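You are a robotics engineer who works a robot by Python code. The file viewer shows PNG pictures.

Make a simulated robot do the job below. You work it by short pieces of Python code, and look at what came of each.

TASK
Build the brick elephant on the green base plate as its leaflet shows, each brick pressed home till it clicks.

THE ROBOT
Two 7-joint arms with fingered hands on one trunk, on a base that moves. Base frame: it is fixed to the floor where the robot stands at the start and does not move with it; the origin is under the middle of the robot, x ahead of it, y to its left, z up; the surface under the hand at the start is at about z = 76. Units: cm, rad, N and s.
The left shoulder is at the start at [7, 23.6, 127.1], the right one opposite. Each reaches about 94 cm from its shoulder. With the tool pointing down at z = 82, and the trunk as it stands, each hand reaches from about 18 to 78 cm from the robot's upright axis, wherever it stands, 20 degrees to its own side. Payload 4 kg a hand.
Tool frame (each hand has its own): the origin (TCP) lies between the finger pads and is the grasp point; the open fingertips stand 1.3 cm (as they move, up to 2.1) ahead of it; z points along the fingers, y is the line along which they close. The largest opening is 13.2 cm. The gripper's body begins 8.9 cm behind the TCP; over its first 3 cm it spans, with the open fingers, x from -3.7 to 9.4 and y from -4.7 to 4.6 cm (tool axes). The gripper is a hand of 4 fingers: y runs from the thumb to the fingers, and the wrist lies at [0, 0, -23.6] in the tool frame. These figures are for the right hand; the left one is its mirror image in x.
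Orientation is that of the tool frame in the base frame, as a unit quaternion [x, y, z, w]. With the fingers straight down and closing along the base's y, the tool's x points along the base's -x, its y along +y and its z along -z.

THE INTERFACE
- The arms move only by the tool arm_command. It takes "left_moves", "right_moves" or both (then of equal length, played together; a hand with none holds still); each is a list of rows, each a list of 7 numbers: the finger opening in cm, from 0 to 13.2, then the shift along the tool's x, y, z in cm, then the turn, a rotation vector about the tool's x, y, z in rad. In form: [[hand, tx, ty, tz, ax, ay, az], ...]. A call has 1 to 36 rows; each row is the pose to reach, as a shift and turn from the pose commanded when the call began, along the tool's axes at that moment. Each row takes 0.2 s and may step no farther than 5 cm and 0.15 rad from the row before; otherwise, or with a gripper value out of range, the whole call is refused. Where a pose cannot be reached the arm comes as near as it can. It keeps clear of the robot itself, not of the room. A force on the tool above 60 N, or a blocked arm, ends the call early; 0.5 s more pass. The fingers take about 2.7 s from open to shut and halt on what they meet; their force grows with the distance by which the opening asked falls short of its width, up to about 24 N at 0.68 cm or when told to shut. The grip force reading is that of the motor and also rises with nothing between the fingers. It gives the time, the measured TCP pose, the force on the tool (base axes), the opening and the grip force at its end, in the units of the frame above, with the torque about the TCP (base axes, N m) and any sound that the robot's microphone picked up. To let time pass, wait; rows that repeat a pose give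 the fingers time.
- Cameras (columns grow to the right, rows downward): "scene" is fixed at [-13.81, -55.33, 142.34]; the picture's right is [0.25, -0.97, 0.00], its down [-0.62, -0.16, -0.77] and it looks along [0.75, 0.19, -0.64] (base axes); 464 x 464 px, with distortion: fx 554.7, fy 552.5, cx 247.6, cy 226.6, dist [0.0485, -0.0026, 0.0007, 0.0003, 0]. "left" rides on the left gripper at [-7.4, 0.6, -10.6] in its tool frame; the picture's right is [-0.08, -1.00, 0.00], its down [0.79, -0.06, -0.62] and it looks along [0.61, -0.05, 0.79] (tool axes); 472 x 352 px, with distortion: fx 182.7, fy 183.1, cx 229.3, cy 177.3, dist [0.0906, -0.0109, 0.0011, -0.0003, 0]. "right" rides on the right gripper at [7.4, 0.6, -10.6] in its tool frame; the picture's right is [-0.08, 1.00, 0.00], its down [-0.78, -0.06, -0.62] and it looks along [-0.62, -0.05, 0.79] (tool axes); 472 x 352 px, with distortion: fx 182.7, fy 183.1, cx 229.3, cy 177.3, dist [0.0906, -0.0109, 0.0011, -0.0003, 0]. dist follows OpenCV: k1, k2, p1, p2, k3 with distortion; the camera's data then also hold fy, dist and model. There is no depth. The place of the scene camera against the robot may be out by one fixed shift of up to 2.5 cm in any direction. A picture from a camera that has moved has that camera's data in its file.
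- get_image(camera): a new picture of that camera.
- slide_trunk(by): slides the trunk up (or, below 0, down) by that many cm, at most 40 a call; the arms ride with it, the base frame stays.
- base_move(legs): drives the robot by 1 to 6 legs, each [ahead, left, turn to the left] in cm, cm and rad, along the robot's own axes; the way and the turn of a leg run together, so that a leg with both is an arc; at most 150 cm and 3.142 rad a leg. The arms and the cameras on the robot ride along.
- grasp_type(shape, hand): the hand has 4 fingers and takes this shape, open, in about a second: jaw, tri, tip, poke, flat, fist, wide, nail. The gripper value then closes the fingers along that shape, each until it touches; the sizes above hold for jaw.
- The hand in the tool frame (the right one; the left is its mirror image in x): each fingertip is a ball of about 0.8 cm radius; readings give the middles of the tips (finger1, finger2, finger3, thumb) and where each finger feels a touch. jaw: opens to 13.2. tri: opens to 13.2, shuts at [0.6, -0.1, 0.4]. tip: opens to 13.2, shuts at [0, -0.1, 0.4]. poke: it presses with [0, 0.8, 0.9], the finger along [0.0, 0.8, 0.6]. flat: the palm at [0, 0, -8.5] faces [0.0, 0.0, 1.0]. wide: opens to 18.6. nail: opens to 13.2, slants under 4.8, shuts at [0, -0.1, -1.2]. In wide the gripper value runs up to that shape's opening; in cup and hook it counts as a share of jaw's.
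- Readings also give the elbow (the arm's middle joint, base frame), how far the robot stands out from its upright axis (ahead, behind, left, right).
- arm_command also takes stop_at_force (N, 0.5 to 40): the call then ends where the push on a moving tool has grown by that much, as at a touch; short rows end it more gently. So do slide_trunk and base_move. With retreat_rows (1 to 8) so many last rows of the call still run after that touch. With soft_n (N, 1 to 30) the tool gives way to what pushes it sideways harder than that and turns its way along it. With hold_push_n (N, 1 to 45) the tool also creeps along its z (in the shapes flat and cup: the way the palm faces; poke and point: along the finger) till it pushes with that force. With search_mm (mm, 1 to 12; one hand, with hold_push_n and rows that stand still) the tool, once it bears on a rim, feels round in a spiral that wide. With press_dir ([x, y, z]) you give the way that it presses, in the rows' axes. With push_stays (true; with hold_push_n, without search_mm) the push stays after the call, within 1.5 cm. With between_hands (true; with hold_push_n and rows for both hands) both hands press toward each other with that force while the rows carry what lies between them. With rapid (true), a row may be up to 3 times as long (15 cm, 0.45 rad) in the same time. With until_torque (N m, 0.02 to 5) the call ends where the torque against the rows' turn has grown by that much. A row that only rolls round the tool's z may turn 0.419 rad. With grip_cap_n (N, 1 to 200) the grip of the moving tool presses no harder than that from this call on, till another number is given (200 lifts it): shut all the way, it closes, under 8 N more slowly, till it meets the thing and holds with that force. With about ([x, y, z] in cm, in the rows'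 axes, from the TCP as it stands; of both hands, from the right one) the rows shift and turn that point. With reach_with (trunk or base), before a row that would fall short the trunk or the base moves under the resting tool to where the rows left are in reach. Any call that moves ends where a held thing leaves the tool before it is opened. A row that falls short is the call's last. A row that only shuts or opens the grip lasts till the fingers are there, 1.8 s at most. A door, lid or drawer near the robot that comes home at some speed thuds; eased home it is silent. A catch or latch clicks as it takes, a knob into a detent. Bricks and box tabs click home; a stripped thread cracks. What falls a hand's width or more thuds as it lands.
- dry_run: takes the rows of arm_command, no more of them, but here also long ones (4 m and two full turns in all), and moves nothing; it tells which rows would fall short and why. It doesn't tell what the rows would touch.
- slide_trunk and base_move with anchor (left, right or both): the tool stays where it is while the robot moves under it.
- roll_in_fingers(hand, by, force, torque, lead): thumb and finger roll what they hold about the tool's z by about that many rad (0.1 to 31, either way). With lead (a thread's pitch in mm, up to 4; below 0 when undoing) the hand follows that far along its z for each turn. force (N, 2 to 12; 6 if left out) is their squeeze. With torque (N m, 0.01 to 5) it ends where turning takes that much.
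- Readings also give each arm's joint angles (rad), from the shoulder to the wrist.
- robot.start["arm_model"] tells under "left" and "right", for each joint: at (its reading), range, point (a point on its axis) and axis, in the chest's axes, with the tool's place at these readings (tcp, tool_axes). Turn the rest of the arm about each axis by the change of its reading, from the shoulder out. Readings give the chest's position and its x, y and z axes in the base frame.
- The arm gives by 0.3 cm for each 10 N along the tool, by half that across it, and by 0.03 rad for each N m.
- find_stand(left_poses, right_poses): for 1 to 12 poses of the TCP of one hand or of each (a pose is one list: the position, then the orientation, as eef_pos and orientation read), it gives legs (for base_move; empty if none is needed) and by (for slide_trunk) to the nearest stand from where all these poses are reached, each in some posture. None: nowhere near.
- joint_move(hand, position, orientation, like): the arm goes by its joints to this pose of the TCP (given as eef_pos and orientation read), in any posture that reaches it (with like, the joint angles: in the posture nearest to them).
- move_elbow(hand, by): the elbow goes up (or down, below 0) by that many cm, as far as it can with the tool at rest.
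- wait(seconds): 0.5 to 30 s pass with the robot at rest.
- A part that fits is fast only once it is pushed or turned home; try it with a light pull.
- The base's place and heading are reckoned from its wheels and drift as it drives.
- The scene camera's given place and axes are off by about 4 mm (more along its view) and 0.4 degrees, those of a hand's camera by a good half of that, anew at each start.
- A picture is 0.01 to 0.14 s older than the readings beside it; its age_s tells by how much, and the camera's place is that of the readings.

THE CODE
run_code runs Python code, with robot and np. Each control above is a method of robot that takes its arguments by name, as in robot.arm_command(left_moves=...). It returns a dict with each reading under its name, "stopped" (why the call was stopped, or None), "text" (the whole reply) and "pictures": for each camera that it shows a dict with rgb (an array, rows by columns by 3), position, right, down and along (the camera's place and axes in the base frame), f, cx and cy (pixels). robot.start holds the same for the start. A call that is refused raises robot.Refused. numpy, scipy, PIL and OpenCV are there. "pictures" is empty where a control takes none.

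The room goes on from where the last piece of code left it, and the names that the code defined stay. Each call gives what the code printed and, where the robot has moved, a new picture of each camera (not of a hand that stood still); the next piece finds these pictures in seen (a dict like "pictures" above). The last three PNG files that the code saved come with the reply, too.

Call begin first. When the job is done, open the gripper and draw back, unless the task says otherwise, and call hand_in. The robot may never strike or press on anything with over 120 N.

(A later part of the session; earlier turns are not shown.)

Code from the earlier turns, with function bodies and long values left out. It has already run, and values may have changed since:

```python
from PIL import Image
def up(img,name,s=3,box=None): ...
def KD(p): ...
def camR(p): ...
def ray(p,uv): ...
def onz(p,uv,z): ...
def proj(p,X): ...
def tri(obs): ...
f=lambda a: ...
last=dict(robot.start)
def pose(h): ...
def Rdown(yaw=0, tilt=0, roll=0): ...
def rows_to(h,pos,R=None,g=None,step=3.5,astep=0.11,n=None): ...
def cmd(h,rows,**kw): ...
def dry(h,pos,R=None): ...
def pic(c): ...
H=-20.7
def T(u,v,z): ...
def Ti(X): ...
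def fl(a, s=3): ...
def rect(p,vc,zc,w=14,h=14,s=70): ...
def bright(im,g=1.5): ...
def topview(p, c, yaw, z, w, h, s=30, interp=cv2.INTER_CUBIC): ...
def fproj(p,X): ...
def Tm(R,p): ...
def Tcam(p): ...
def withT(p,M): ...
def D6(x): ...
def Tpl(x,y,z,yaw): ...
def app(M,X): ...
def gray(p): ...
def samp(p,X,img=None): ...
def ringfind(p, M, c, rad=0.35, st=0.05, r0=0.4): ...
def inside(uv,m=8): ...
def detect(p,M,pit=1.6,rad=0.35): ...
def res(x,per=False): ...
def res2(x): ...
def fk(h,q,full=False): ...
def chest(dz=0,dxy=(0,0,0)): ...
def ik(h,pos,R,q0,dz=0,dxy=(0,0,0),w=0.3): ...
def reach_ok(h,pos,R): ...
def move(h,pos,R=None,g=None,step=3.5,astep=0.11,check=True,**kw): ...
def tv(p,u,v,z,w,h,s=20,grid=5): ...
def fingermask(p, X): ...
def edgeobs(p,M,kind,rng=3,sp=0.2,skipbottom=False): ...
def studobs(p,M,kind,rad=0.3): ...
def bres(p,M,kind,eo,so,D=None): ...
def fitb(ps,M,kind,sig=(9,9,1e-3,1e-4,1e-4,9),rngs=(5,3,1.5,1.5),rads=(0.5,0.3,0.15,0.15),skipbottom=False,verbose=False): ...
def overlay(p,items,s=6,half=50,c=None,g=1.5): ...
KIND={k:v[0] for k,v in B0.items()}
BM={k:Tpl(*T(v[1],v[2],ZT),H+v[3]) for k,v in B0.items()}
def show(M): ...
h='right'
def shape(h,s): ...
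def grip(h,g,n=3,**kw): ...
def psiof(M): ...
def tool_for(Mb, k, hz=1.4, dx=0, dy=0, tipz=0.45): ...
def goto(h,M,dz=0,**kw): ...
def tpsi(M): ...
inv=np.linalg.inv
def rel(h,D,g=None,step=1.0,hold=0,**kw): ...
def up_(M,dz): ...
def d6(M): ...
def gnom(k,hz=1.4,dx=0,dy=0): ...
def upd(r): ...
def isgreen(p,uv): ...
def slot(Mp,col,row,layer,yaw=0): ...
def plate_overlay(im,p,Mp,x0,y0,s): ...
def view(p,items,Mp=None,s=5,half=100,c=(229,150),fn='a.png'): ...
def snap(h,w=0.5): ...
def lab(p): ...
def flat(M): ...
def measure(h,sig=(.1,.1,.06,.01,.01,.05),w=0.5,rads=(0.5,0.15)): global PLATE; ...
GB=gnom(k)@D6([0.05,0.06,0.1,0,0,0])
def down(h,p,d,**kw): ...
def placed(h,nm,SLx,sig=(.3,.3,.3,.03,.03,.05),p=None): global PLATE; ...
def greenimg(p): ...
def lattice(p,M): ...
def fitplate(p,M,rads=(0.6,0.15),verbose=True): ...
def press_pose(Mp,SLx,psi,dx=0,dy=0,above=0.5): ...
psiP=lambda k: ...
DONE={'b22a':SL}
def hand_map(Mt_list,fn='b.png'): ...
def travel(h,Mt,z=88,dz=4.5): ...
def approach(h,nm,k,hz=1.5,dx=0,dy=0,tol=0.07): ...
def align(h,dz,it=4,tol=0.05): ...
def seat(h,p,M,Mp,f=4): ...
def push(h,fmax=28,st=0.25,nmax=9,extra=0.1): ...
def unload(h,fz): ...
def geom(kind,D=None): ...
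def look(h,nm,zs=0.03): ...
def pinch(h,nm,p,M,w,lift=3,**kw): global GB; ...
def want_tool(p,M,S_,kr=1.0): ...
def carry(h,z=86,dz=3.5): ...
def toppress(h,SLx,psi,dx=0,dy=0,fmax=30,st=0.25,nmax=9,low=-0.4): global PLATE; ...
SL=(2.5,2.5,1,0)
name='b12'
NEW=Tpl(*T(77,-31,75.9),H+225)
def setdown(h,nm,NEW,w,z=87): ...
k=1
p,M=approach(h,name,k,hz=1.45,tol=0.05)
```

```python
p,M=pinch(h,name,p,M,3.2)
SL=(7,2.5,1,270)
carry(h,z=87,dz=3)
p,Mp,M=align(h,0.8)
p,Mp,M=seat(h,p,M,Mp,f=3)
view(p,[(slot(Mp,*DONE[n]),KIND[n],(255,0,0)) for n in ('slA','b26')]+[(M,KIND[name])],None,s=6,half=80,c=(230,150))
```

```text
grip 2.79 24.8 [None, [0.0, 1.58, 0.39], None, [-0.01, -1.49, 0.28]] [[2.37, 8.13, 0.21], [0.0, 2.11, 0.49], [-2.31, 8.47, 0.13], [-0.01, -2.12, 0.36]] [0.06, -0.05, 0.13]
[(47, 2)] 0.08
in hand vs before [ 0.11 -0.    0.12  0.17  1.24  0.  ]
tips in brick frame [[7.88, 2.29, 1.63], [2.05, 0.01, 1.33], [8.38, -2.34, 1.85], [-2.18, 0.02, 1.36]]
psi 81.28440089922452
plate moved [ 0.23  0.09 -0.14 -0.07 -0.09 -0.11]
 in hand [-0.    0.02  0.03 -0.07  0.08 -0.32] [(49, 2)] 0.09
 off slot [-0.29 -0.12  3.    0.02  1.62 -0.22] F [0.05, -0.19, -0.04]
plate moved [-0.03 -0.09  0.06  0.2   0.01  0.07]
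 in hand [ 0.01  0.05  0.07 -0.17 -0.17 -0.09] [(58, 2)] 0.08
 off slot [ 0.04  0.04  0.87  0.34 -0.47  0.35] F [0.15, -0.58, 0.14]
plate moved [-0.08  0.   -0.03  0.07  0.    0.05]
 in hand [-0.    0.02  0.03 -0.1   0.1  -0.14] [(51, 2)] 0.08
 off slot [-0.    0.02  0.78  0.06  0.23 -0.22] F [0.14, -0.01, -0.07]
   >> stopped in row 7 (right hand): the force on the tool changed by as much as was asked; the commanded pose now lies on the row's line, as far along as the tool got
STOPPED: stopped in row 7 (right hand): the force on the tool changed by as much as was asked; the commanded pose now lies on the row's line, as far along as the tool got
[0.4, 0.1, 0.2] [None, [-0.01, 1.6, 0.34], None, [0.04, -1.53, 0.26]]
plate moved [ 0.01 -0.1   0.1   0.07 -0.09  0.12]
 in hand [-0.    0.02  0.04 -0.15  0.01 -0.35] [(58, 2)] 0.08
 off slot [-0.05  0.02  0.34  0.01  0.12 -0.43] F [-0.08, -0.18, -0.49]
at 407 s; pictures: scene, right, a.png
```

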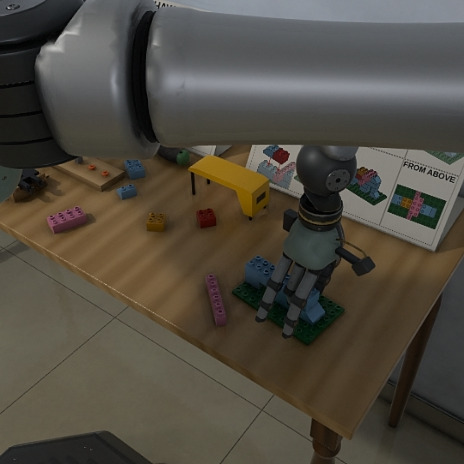

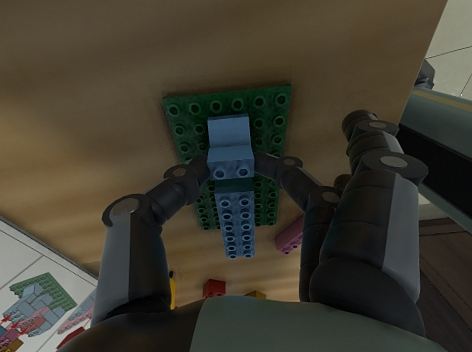

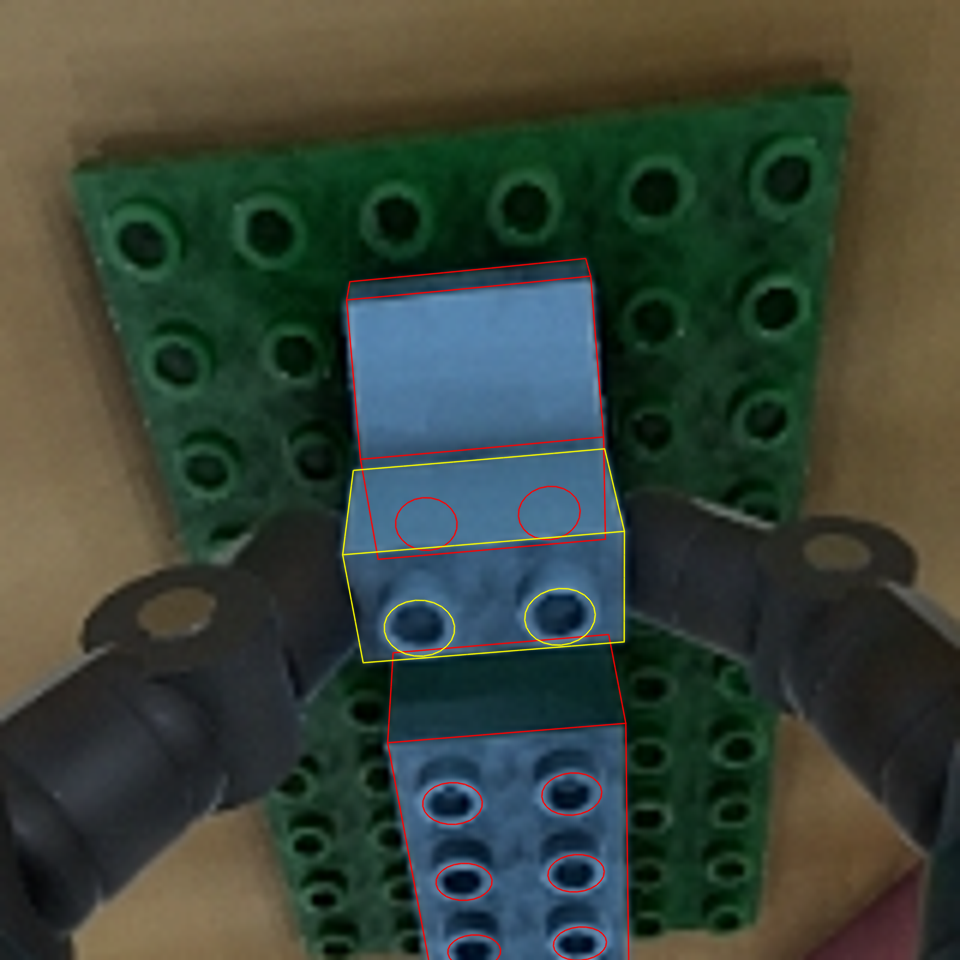

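```python
ck,tot,fz=push(h,13,st=0.15,nmax=9); print(ck)
p,Mp,M=measure(h,sig=(.2,.2,.2,.03,.03,.05))
view(p,[(M,KIND[name])],None,s=6,half=80,c=(230,150))
```

```text
[-1.17, -0.54, 3.32] [46.18, -52.27, 80.59] [0.07, -0.03, 0.01] [[-0.13, 2.05, 0.36], [-0.01, -2.12, 0.36]] 2.8
   [-1.04, -1.8, 6.62] [46.22, -52.21, 80.55] [0.0, 0.0, -0.01] [[-0.13, 2.05, 0.36], [-0.01, -2.12, 0.36]] 2.8
   [-1.8, -1.95, 9.45] [46.22, -52.23, 80.51] [0.02, 0.0, -0.02] [[-0.13, 2.05, 0.36], [-0.01, -2.12, 0.33]] 2.8
   [-2.11, -2.14, 11.42] [46.22, -52.27, 80.32] [0.03, 0.0, -0.02] [[-0.13, 2.05, 0.36], [-0.01, -2.12, 0.33]] 2.84
   [-2.26, -2.43, 14.82] [46.23, -52.28, 80.27] [-0.02, 0.0, 0.02] [[-0.13, 2.05, 0.36], [-0.01, -2.12, 0.33]] 2.86
False
plate moved [ 0.06 -0.12 -0.17  0.07  0.01 -0.13]
 in hand [ 0.03 -0.02  0.22 -5.13 -0.31 -0.08] [(65, 2)] 0.06
 off slot [-0.04  0.02  0.33 -4.94 -0.02 -0.13] F [-1.94, -1.87, 14.79]
at 412 s; pictures: scene, a.png
```

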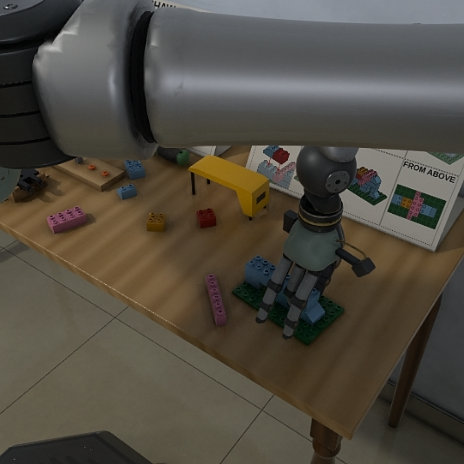

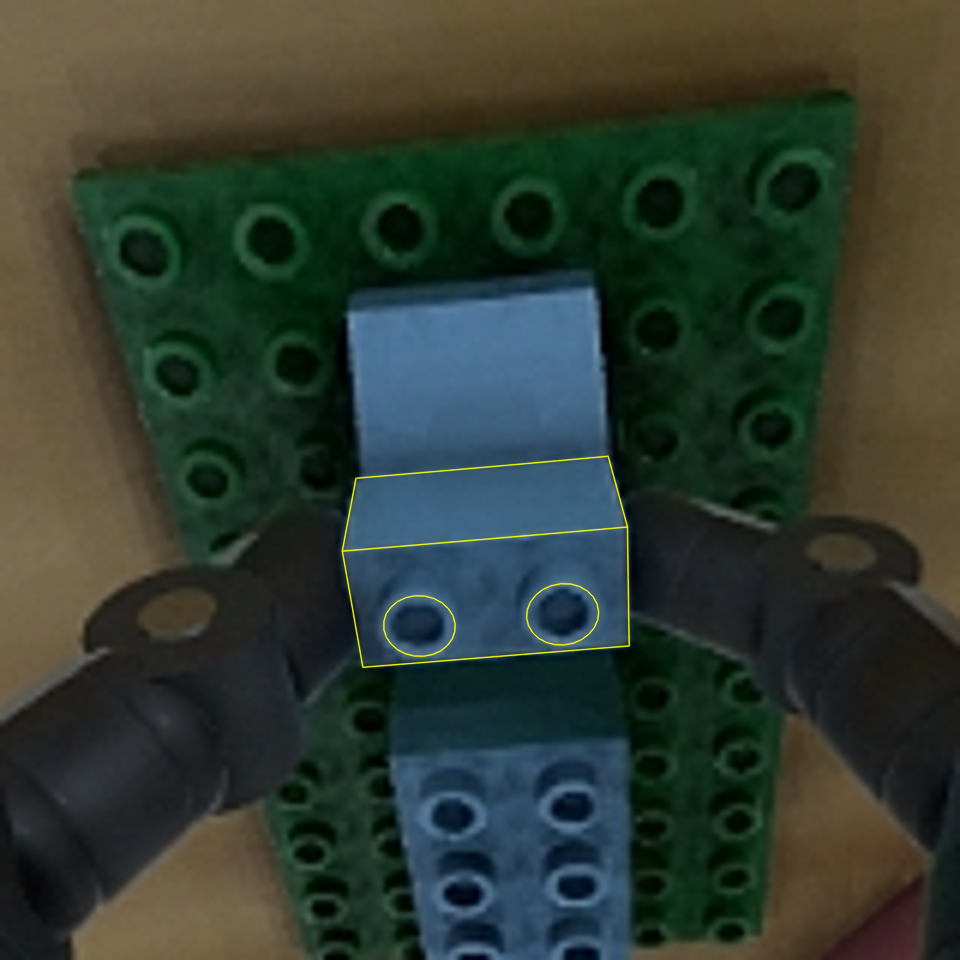

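```python
unload(h,14.8)
r=rel(h,D6([0,0,-0.6,0,0,0]))
p,Mp,M=measure(h,sig=(.3,.3,.3,.1,.1,.05))
view(p,[(slot(Mp,*DONE[n]),KIND[n],(255,0,0)) for n in ('slA','b26')]+[(M,KIND[name])],None,s=8,half=55,c=(230,155))
up(bright(p['rgb'],2),'b.png',9,(180,105,285,210))
```

```text
unloaded [-0.14, 0.18, 0.39]
plate moved [-0.15  0.17  0.15  0.12  0.14  0.05]
 in hand [-0.02 -0.01  0.02 -0.52 -0.08 -0.26] [(52, 2)] 0.08
 off slot [-0.11 -0.05  0.85 -0.33  0.04 -0.33] F [-0.21, -0.21, 0.2]
at 415 s; pictures: scene, right, a.png, b.png
```

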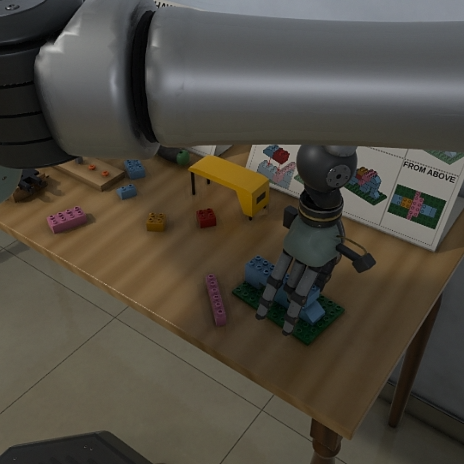

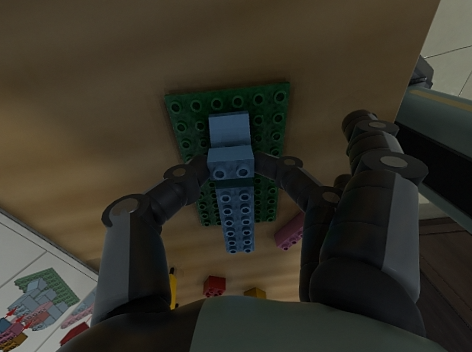

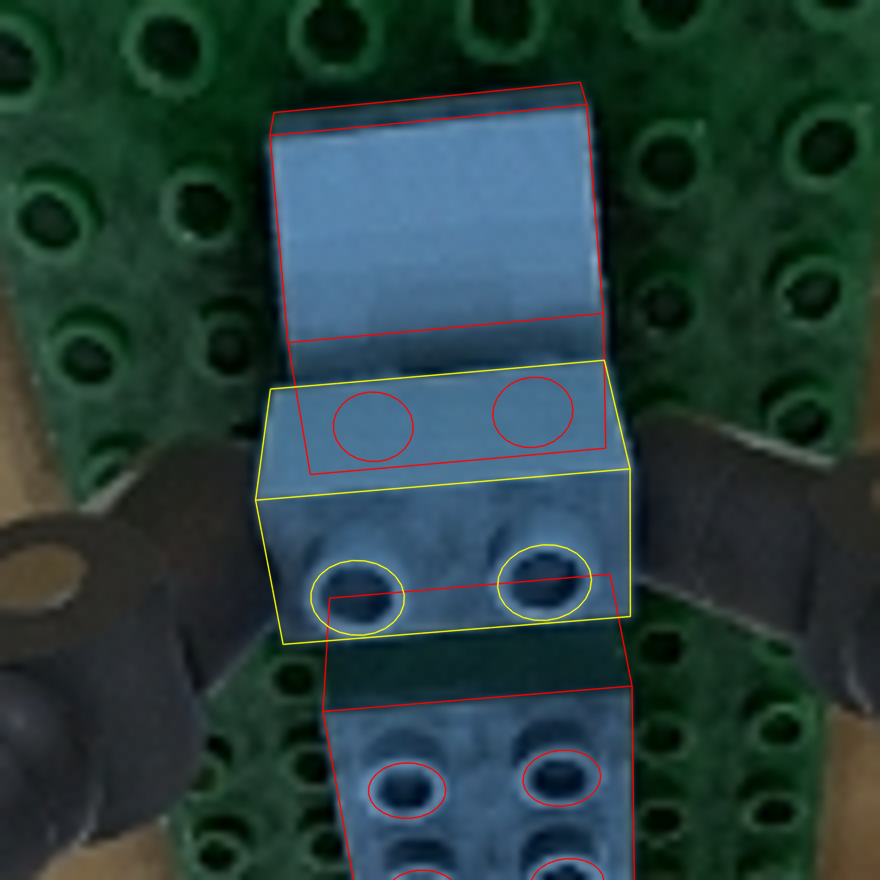

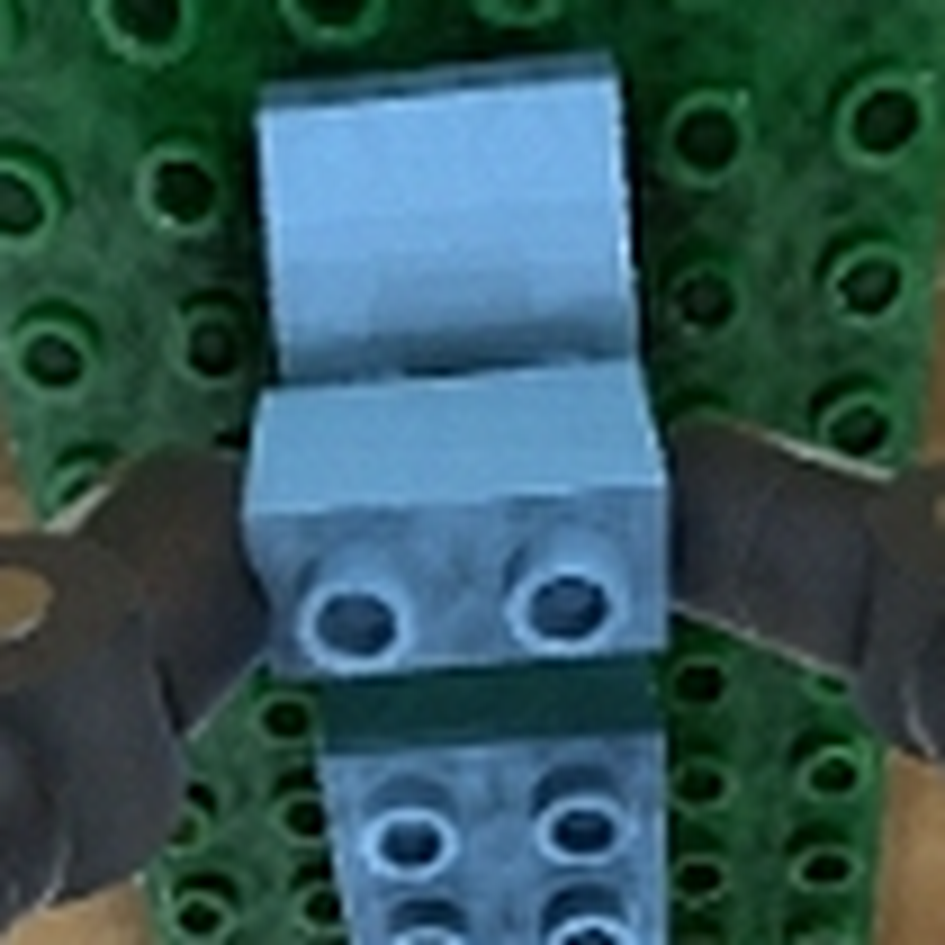

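```python
def align(h,dz,it=4,tol=0.05,off=(0,0)):
    for i in range(it+1):
        p,Mp,M=measure(h); S_=slot(Mp,*SL)@Tpl(off[0],off[1],0,0); e=d6(inv(S_)@M)
        if (np.hypot(e[0],e[1])<tol and abs(e[2]-dz)<0.15 and abs(e[5])<0.5) or i==it: break
        r=rel(h,inv(p['tool'])@want_tool(p,M,up_(S_,dz)),stop_at_force=4)
        if r['stopped']: return measure(h)
    return p,Mp,M
p,Mp,M=align(h,0.65,off=(0,-0.07),tol=0.04,it=5)
p,Mp,M=seat(h,p,M,Mp,f=4)
```

```text
plate moved [-0.01 -0.    0.01  0.17  0.14  0.  ]
 in hand [-0.02 -0.01  0.01 -0.39  0.01 -0.39] [(52, 2)] 0.09
 off slot [-0.11 -0.05  0.84 -0.19  0.09 -0.45] F [0.06, 0.1, 0.34]
plate moved [ 0.1   0.04 -0.1   0.22  0.07  0.04]
 in hand [-0.02 -0.02  0.01 -0.54 -0.01 -0.32] [(52, 2)] 0.08
 off slot [ 0.02 -0.03  0.68 -0.35 -0.01  0.11] F [-0.03, -0.13, 0.53]
plate moved [-0.06 -0.03 -0.02  0.1   0.07 -0.12]
 in hand [-0.02 -0.01  0.01 -0.46 -0.03 -0.3 ] [(52, 2)] 0.09
 off slot [ 0.01 -0.14  0.64 -0.22  0.01  0.11] F [-0.04, 0.02, -0.03]
plate moved [ 0.08  0.09  0.08  0.08 -0.03  0.04]
 in hand [-0.03 -0.    0.02 -0.4  -0.14 -0.38] [(49, 2)] 0.05
 off slot [ 0.05 -0.03  0.69 -0.16 -0.07  0.05] F [-0.17, 0.26, -0.01]
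plate moved [-0.01 -0.03  0.02  0.16 -0.07 -0.11]
 in hand [-0.04 -0.    0.02 -0.39 -0.08 -0.38] [(50, 2)] 0.07
 off slot [-0.03 -0.08  0.62 -0.25 -0.01  0.04] F [-0.15, 0.12, -0.25]
   >> stopped in row 8 (right hand): the force on the tool changed by as much as was asked; the commanded pose now lies on the row's line, as far along as the tool got
STOPPED: stopped in row 8 (right hand): the force on the tool changed by as much as was asked; the commanded pose now lies on the row's line, as far along as the tool got
[0.2, 0.0, 1.8] [None, [-0.03, 1.63, 0.31], None, [0.01, -1.57, 0.34]]
plate moved [-0.08  0.01 -0.07  0.18  0.14 -0.13]
 in hand [-0.04 -0.03  0.03 -1.42 -0.12 -0.58] [(49, 2)] 0.07
 off slot [-0.04 -0.14  0.16 -1.21 -0.12 -0.03] F [0.03, 0.61, 1.76]
at 422 s; pictures: scene, right
```

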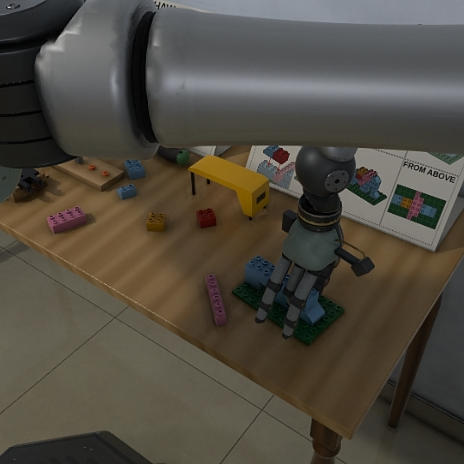

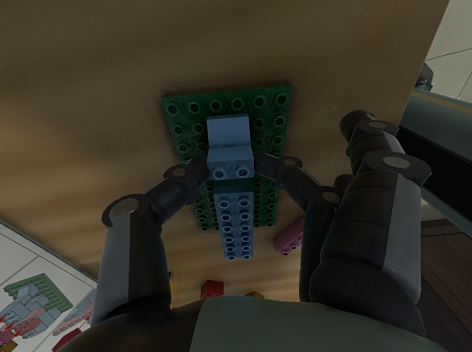

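```python
ck,tot,fz=push(h,11,st=0.15,nmax=9); print(ck)
p,Mp,M=measure(h,sig=(.2,.2,.2,.05,.05,.05))
view(p,[(slot(Mp,*DONE[n]),KIND[n],(255,0,0)) for n in ('slA','b26')]+[(M,KIND[name])],None,s=8,half=55,c=(230,155))
```

```text
[-0.57, 0.14, 3.61] [46.27, -52.29, 80.29] [-0.01, -0.01, 0.01] [[-0.13, 2.05, 0.36], [0.02, -2.21, 0.33]] 2.81
   [-0.63, 0.68, 5.01] [46.15, -52.09, 80.22] [0.0, -0.01, 0.02] [[-0.13, 2.05, 0.36], [0.02, -2.21, 0.33]] 2.82
   [-0.87, 0.54, 5.29] [46.33, -52.09, 80.05] [0.01, -0.01, 0.01] [[-0.13, 2.05, 0.36], [0.02, -2.21, 0.33]] 2.82
   >> heard: click
   [-0.73, 0.68, 7.92] [46.33, -52.08, 80.0] [-0.02, -0.02, 0.03] [[-0.13, 2.05, 0.36], [0.02, -2.21, 0.33]] 2.82
True
plate moved [-0.01 -0.12  0.11  0.08  0.12  0.11]
 in hand [-0.02  0.04  0.13  0.21 -0.24 -0.58] [(35, 2)] 0.06
 off slot [-0.02 -0.08 -0.08  0.44 -0.   -0.05] F [-0.73, 0.76, 7.16]
at 427 s; pictures: scene, right, a.png
```

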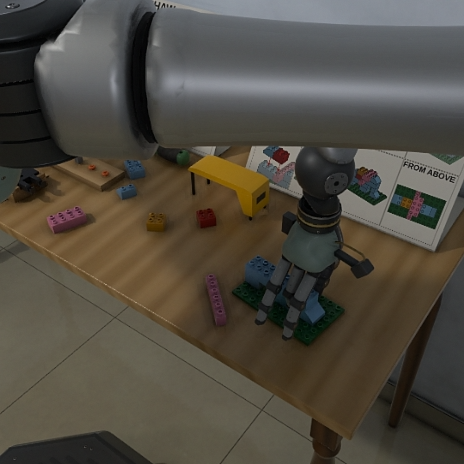

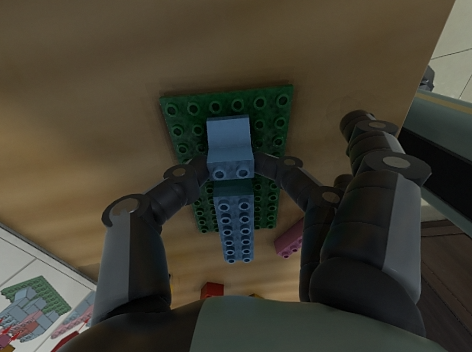

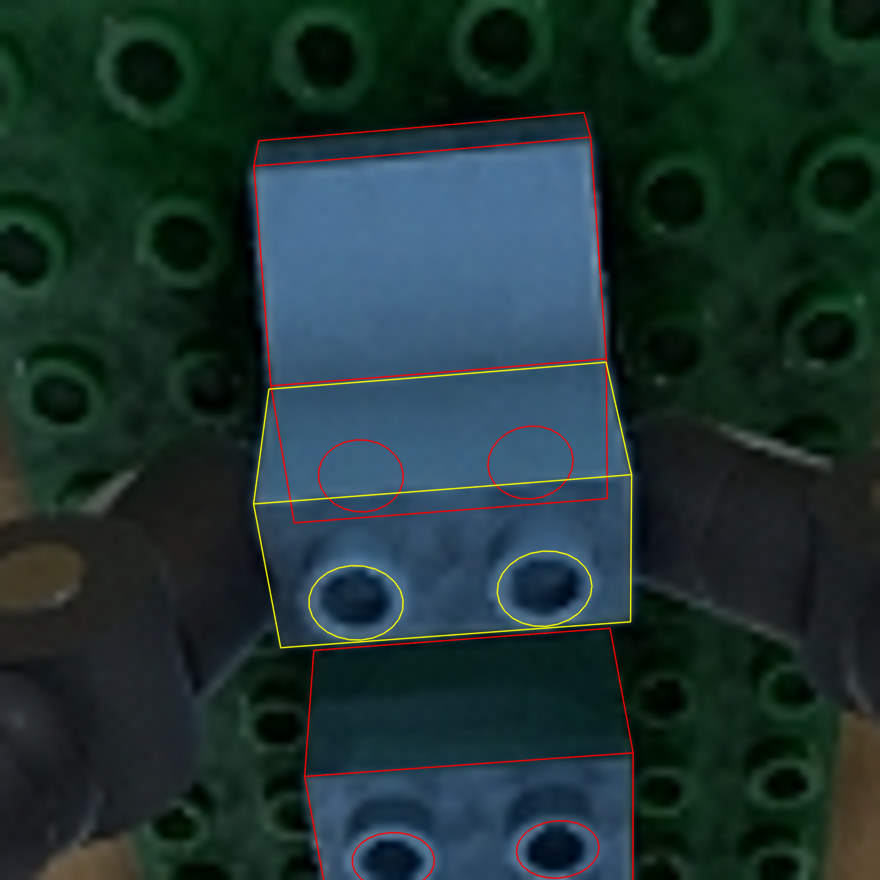

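```python
r=rel(h,D6([0,0,0.15,0,0,0]),hold=2); print(r['right_mean force'])
unload(h,r['right_mean force'][2])
r=grip(h,4.6,4)
r=rel(h,D6([0,0,-4,0,0,0]))
p,Mp,M=placed(h,name,SL); DONE[name]=SL
view(p,[(slot(Mp,*DONE[n]),KIND[n],(255,0,0)) for n in ('slA','b26','b12')],None,s=6,half=75,c=(230,135),fn='b.png')
name='pink16';k=1
grip(h,11.6,4)
travel(h,tool_for(BM[name],k,1.45),z=87,dz=5)
p,M=approach(h,name,k,hz=1.45,tol=0.05)
view(p,[(M,KIND[name])],s=4,half=130,c=(230,150))
```

```text
[-0.93, 0.62, 10.02]
unloaded [-0.18, -0.22, 0.07]
plate moved [ 0.12  0.   -0.15  0.06 -0.02  0.05]
b12 off slot [ 0.   -0.02 -0.01 -0.05 -0.17  0.1 ] [(39, 2)] 0.07
pink16 [  55.6   -18.95   75.92 -132.29    0.      0.  ] [(141, 6)] 0.07
pink16 [  55.51  -19.09   75.96 -132.3     0.      0.  ] [(107, 6)] 0.11
  err [ 0.03 -0.09 -0.07 -0.18  0.09  0.03] [-0.19, 0.21, -0.24] 
pink16 [  55.54  -19.14   75.85 -132.27   -0.     -0.  ] [(97, 6)] 0.1
  err [ 0.02 -0.03  0.06  0.26  0.05 -0.3 ] [0.06, 0.05, -0.09] 
pink16 [  55.5   -19.03   75.75 -132.28   -0.     -0.  ] [(103, 6)] 0.12
  err [ 0.01  0.08 -0.05  0.06  0.04  0.08] [-0.16, 0.14, -0.23]
at 445 s; pictures: scene, right, b.png, a.png
```

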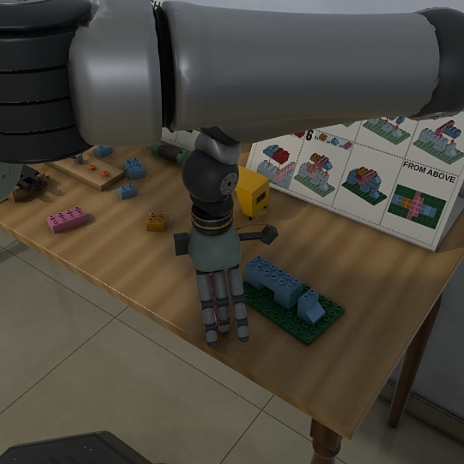

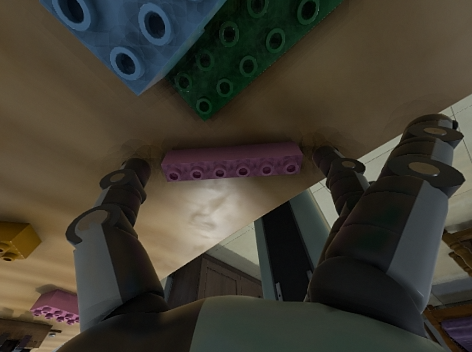

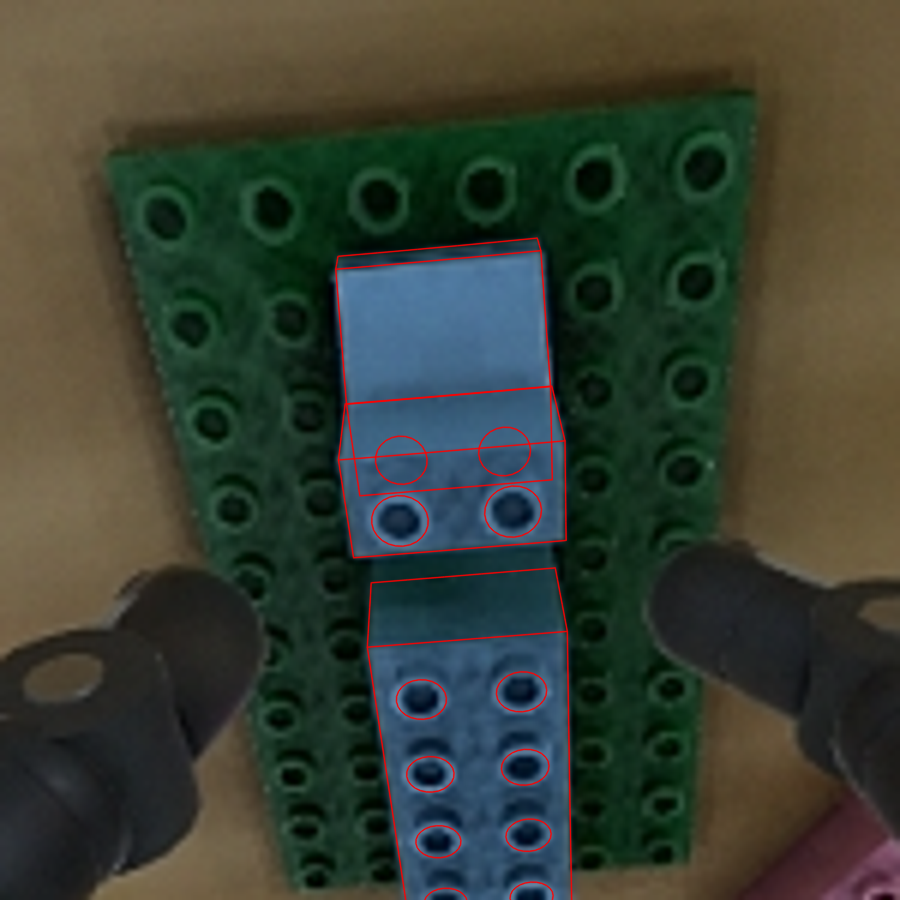

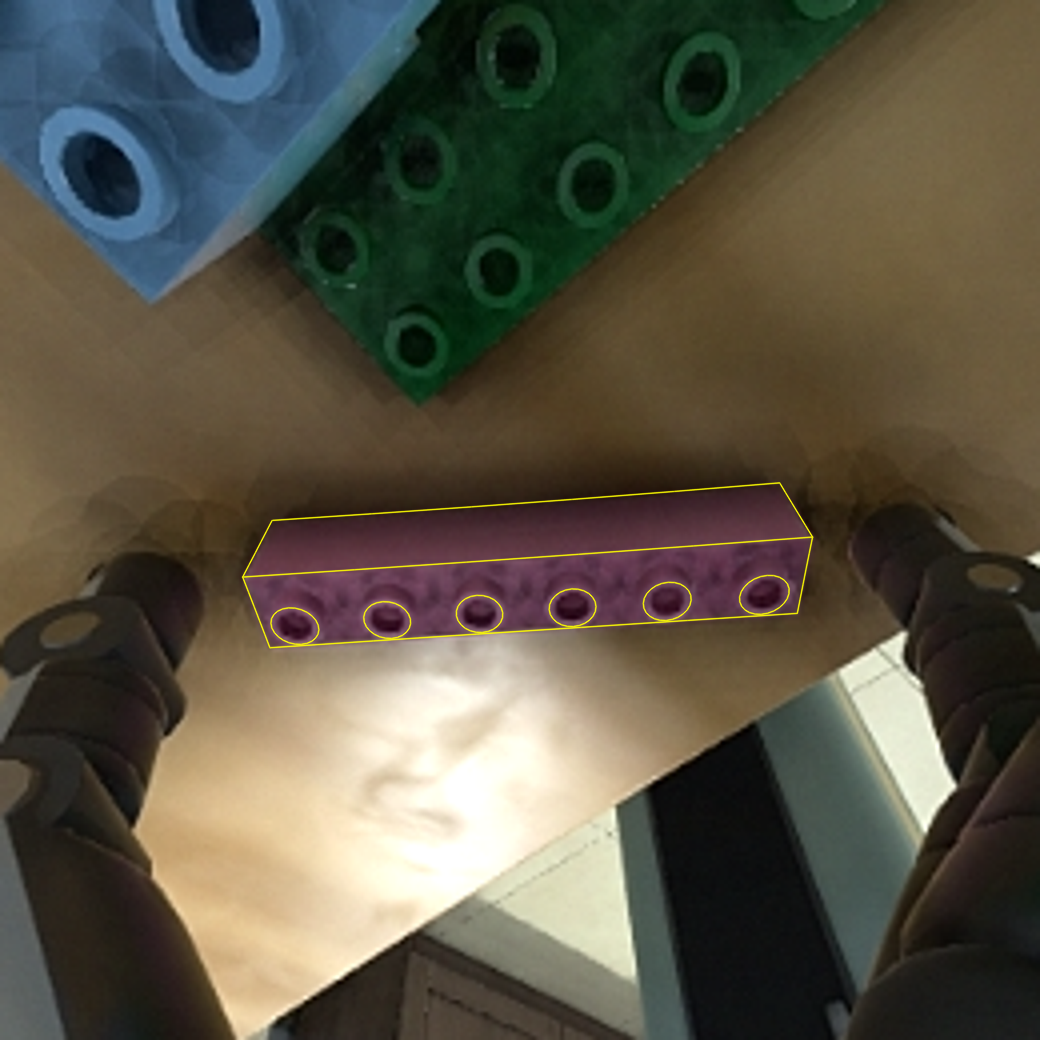

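```python
p,M=pinch(h,name,p,M,9.6)
SL=(4,2.5,2,270)
carry(h,z=88,dz=3)
p,Mp,M=align(h,0.7,off=(0,-0.03),tol=0.045,it=6)
p,Mp,M=seat(h,p,M,Mp,f=4)
view(p,[(slot(Mp,*DONE[n]),KIND[n],(255,0,0)) for n in ('b12','b26')]+[(M,KIND[name])],None,s=5,half=105,c=(230,145))
```

```text
grip 8.76 15.3 [None, [0.04, 4.72, 0.49], None, [-0.01, -4.9, 0.15]] [[2.28, 8.76, -0.05], [0.0, 5.15, 0.43], [-2.27, 8.67, 0.06], [-0.03, -5.45, 0.35]] [-0.04, -0.03, 0.08]
[(129, 6)] 0.1
in hand vs before [-0.19 -0.05  0.02 -0.12  0.17  0.06]
tips in brick frame [[7.83, 2.36, 1.42], [5.19, 0.04, 1.3], [7.98, -2.24, 1.43], [-5.35, 0.01, 1.46]]
psi 81.58444018020299
plate moved [-0.07 -0.1   0.07  0.12 -0.17  0.09]
 in hand [ 0.    0.01  0.03 -0.21  0.04 -0.02] [(129, 6)] 0.08
 off slot [-0.08  0.11  3.1  -0.34  0.53 -0.15] F [-0.26, -0.02, -0.08]
plate moved [ 0.02  0.07 -0.1   0.11 -0.22  0.04]
 in hand [-0.    0.    0.02 -0.32  0.08 -0.04] [(127, 6)] 0.09
 off slot [-0.   -0.02  0.7  -0.49 -0.22 -0.24] F [-0.1, 0.11, -0.57]
   >> stopped in row 8 (right hand): the force on the tool changed by as much as was asked; the commanded pose now lies on the row's line, as far along as the tool got
STOPPED: stopped in row 8 (right hand): the force on the tool changed by as much as was asked; the commanded pose now lies on the row's line, as far along as the tool got
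[-1.6, 0.1, 1.1] [None, [-0.02, 4.62, 0.55], None, [-0.08, -4.94, 0.37]]
plate moved [ 0.03  0.18  0.03  0.29 -0.18 -0.02]
 in hand [ 0.    0.03  0.05  0.47 -0.14  0.01] [(126, 6)] 0.09
 off slot [-0.04 -0.01  0.26  0.23 -0.44 -0.17] F [-0.21, 0.18, 0.78]
at 459 s; pictures: scene, right, a.png
```

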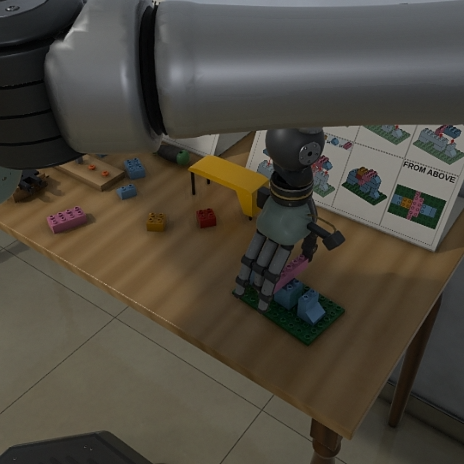

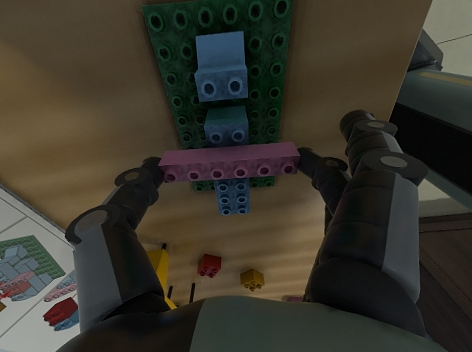

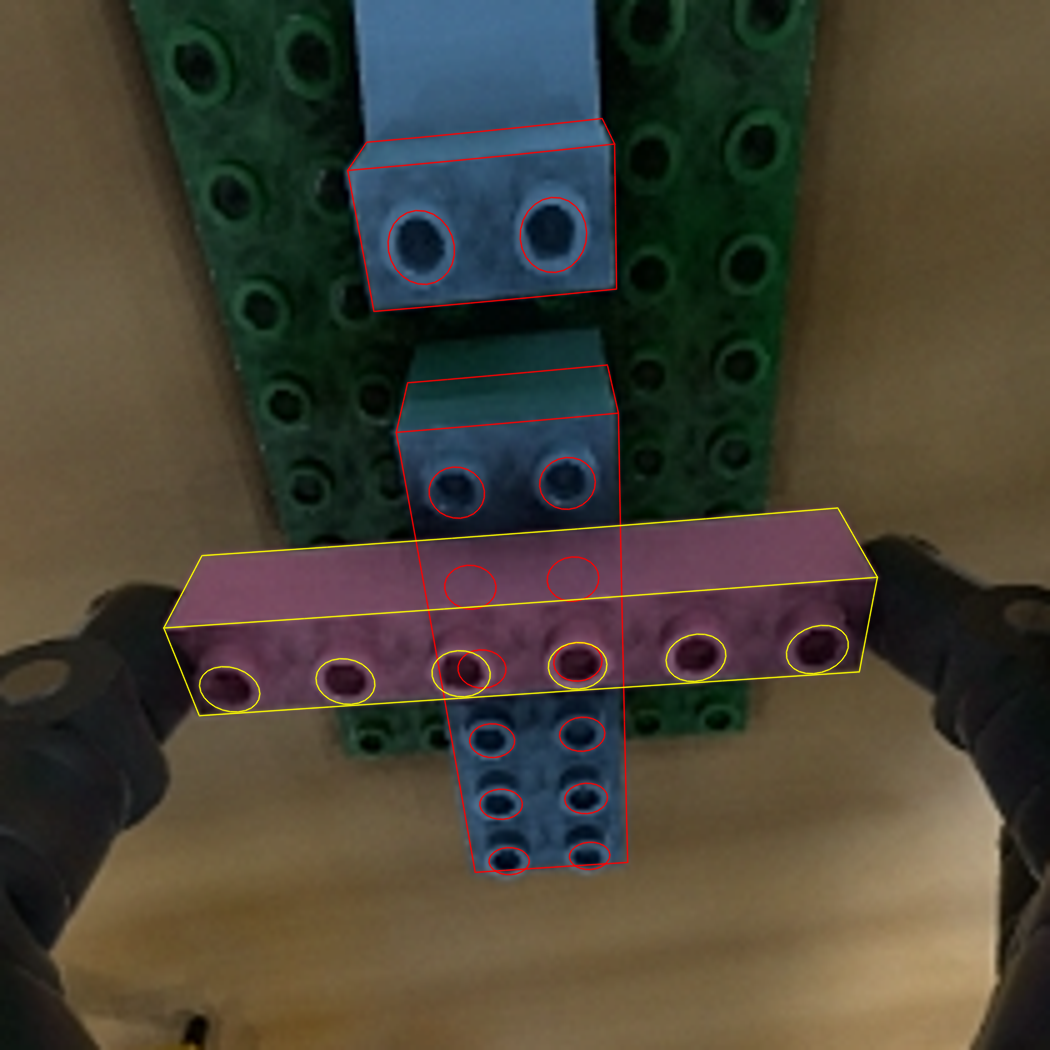

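```python
ck,tot,fz=push(h,10,st=0.15,nmax=9); print(ck)
p,Mp,M=measure(h,sig=(.2,.2,.2,.05,.05,.05))
```

```text
[0.7, -0.07, 3.54] [48.46, -47.9, 82.41] [0.0, -0.04, -0.03] [[0.0, 5.08, 0.55], [-0.03, -5.45, 0.35]] 9.4
   [-0.49, 0.07, 4.98] [48.41, -48.01, 82.32] [0.0, 0.0, -0.01] [[0.0, 5.08, 0.55], [-0.03, -5.45, 0.35]] 9.4
   [-1.33, 0.13, 5.27] [48.35, -47.97, 82.15] [0.02, 0.02, 0.03] [[0.0, 5.08, 0.55], [-0.03, -5.45, 0.35]] 9.4
   >> heard: click
   [-1.25, -0.97, 6.14] [48.34, -47.95, 82.12] [0.01, 0.01, 0.01] [[0.0, 5.08, 0.55], [-0.03, -5.45, 0.35]] 9.39
True
plate moved [-0.04 -0.2   0.1   0.2  -0.26 -0.08]
 in hand [ 0.01  0.01  0.1  -0.36 -0.22  0.03] [(122, 6)] 0.08
 off slot [-0.05 -0.02  0.01 -0.58 -0.59 -0.15] F [-1.33, -0.23, 6.3]
at 463 s; pictures: scene
```

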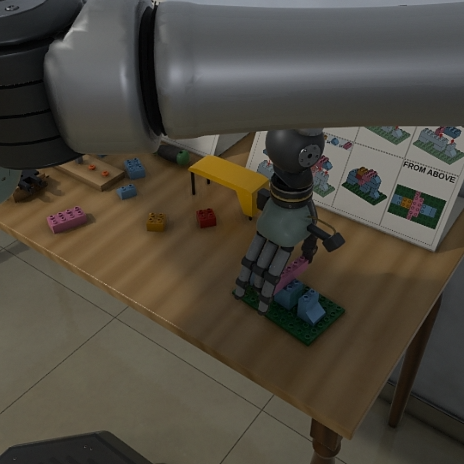

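```python
r=rel(h,D6([0,0,0.15,0,0,0]),hold=2); print(r['right_mean force'])
unload(h,r['right_mean force'][2])
r=grip(h,11,4)
r=rel(h,D6([0,0,-4,0,0,0]))
p,Mp,M=placed(h,name,SL); DONE[name]=SL
for nm in ('b23','slB','slC','red','yel','pink24'): print(nm,show(BM[nm])[:2],[round(tpsi(tool_for(BM[nm],k_))) for k_ in range(4)])
q0=np.array(last['right_joint angles'])
for du,dv in ((0,12),(0,16),(4,14)):
    print(du,dv)
    for u,v,z in [(62,-34,84),(62,-34,94),(62,-22,92),(76,18,78),(76,18,92),(78,30,78),(78,30,92),(56,16,78),(58,0,92)]:
        q,e,m=ik('right',T(u,v,z),Rdown(H+80),q0,0,T(du,dv,0)); print('  ',(u,v,z),q,round(e,2),round(m,2))
L=snap('left',0); up(bright(L['rgb'],1.3),'a.png',2.5)
```

```text
[-1.61, -0.21, 9.03]
unloaded [-0.11, 0.07, -0.46]
plate moved [ 0.08  0.05 -0.04  0.12 -0.14  0.07]
pink16 off slot [-0.03 -0.04 -0.01 -1.14  0.15 -0.31] [(140, 6)] 0.06
b23 [75.75 18.14] [59, 149, 239, -31]
slB [69.07 14.2 ] [248, -22, 68, 158]
slC [77.84 29.97] [-98, -8, 82, 172]
red [71.33 -4.81] [233, -37, 53, 143]
yel [65.    2.03] [212, -58, 32, 122]
pink24 [55.84 16.38] [159, 249, -21, 69]
0 12
   (62, -34, 84) [ 1.51  1.4  -1.85  1.9  -1.25 -0.11 -0.92] 0.0 0.21
   (62, -34, 94) [ 2.14  1.43 -2.22  2.   -1.47  0.04 -0.85] 0.01 0.0
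   (62, -22, 92) [ 2.    1.18 -2.18  2.2  -1.31  0.01 -0.43] 0.0 0.16
   (76, 18, 78) [ 1.45 -0.11 -1.99  1.08 -1.15  0.08 -0.17] 0.0 0.29
   (76, 18, 92) [ 1.83 -0.08 -2.06  1.34 -1.12  0.36  0.05] 0.0 0.32
   (78, 30, 78) [ 0.91 -0.4  -0.61  0.55 -1.11 -1.27 -1.19] 2.39 0.0
   (78, 30, 92) [ 1.65 -0.4  -1.88  0.77 -1.34  0.29 -0.2 ] 1.71 0.0
   (56, 16, 78) [ 1.5  -0.01 -2.05  1.86 -1.12 -0.2   0.45] 0.0 0.34
   (58, 0, 92) [ 1.93  0.49 -2.07  2.34 -1.12  0.01  0.37] 0.0 0.18
0 16
   (62, -34, 84) [ 1.46  1.45 -1.78  1.8  -1.26 -0.09 -1.05] 0.0 0.21
   (62, -34, 94) [ 2.33  1.46 -2.41  1.9  -1.47  0.05 -0.99] 0.03 0.0
   (62, -22, 92) [ 2.01  1.28 -2.18  2.14 -1.35  0.01 -0.57] 0.0 0.11
   (76, 18, 78) [ 1.48  0.   -2.    1.21 -1.13  0.06 -0.16] 0.0 0.33
   (76, 18, 92) [ 1.85  0.03 -2.07  1.45 -1.11  0.33  0.03] 0.0 0.35
   (78, 30, 78) [ 1.36 -0.4  -1.96  0.59 -1.21  0.14 -0.35] 0.89 0.0
   (78, 30, 92) [ 1.77 -0.37 -2.11  0.91 -1.17  0.51 -0.06] 0.02 0.03
   (56, 16, 78) [ 1.51  0.09 -2.08  1.95 -1.11 -0.24  0.42] 0.0 0.36
   (58, 0, 92) [ 1.94  0.63 -2.1   2.38 -1.15 -0.01  0.26] 0.01 0.14
4 14
   (62, -34, 84) [ 1.17  1.53 -1.51  1.97 -1.26 -0.14 -0.99] 0.0 0.21
   (62, -34, 94) [ 2.46  1.49 -2.57  2.03 -1.47  0.02 -0.9 ] 1.94 0.0
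   (62, -22, 92) [ 2.01  1.34 -2.17  2.3  -1.38 -0.03 -0.46] 0.01 0.08
   (76, 18, 78) [ 1.48 -0.01 -2.    1.34 -1.13  0.01 -0.03] 0.0 0.34
   (76, 18, 92) [ 1.86  0.01 -2.04  1.58 -1.1   0.29  0.17] 0.0 0.37
   (78, 30, 78) [ 1.03 -0.4  -0.94  0.5  -1.4  -0.95 -0.76] 0.19 0.0
   (78, 30, 92) [ 1.79 -0.36 -2.04  1.05 -1.18  0.44  0.06] 0.01 0.04
   (56, 16, 78) [ 1.5  -0.   -2.08  2.   -1.12 -0.27  0.56] 0.0 0.34
   (58, 0, 92) [ 1.94  0.54 -2.09  2.48 -1.13 -0.05  0.45] 0.01 0.03
at 469 s; pictures: scene, right, a.png
```

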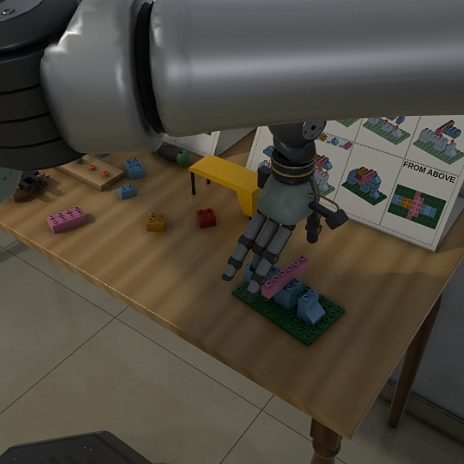

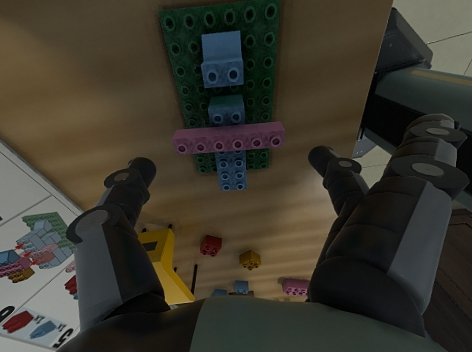

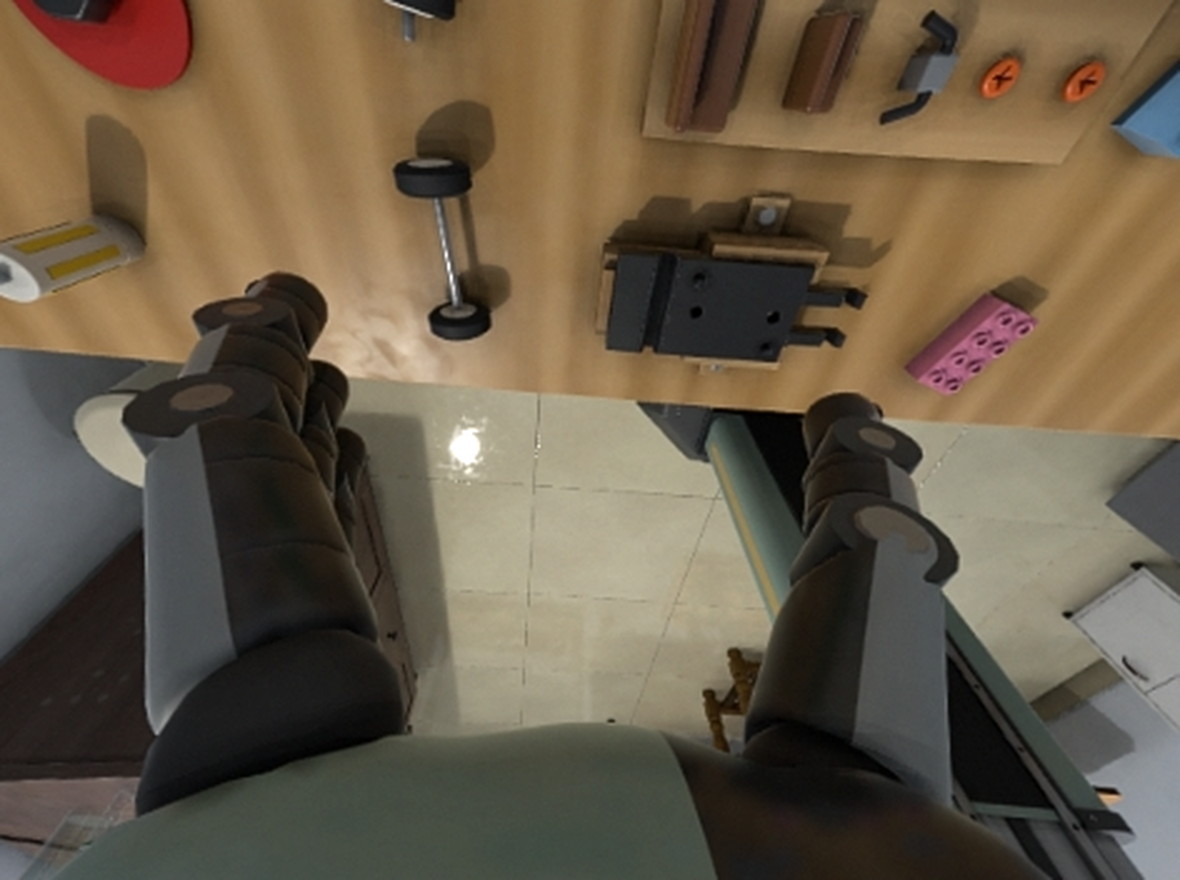

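```python
c=pose(h)[0]; move(h,[c[0],c[1],90]); grip(h,5.2,4)
move('left',T(58,28,108),Rdown(H))
move(h,T(60,-12,91),Rdown(H+60))
r=upd(robot.base_move(legs=[[0,12,0]])); print(r['stopped'],r['robot x, y, heading'])
move(h,T(72,16,91),Rdown(H+59))
p1=snap(h)
for nm in ('b23','slB','slC'):
    try:
        M,inf=fitb([p1],BM[nm],KIND[nm],sig=(9,9,0.05,1e-4,1e-4,9),rngs=(6,4,1.5,1.5),rads=(.7,.3,.15,.15)); print(nm,show(BM[nm]),show(M),inf['n'],inf['med']); BM[nm]=M
    except Exception as e: print(nm,e)
view(p1,[(BM[n],KIND[n]) for n in ('b23','slB','slC')],s=4,half=150,c=(200,160))
Image.fromarray(tv(p1,75,20,77.4,36,30,28)).save('b.png')
```

```text
None [25.18, 3.9, -0.366]
b23 [  75.75   18.14   76.12 -121.49    0.      0.  ] [  75.91   18.49   75.76 -120.57    0.      0.  ] [(71, 6)] 0.07012850859869858
slB [69.07 14.2  76.17 67.56 -0.   -0.  ] [69.17 14.42 76.13 67.08 -0.   -0.  ] [(47, 2)] 0.0704353594860992
slC [77.84 29.97 75.67 81.81 -0.   -0.  ] [77.51 29.78 76.15 83.45 -0.   -0.  ] [(110, 2)] 0.12817982102768444
at 480 s; pictures: scene, right, left, a.png, b.png
```

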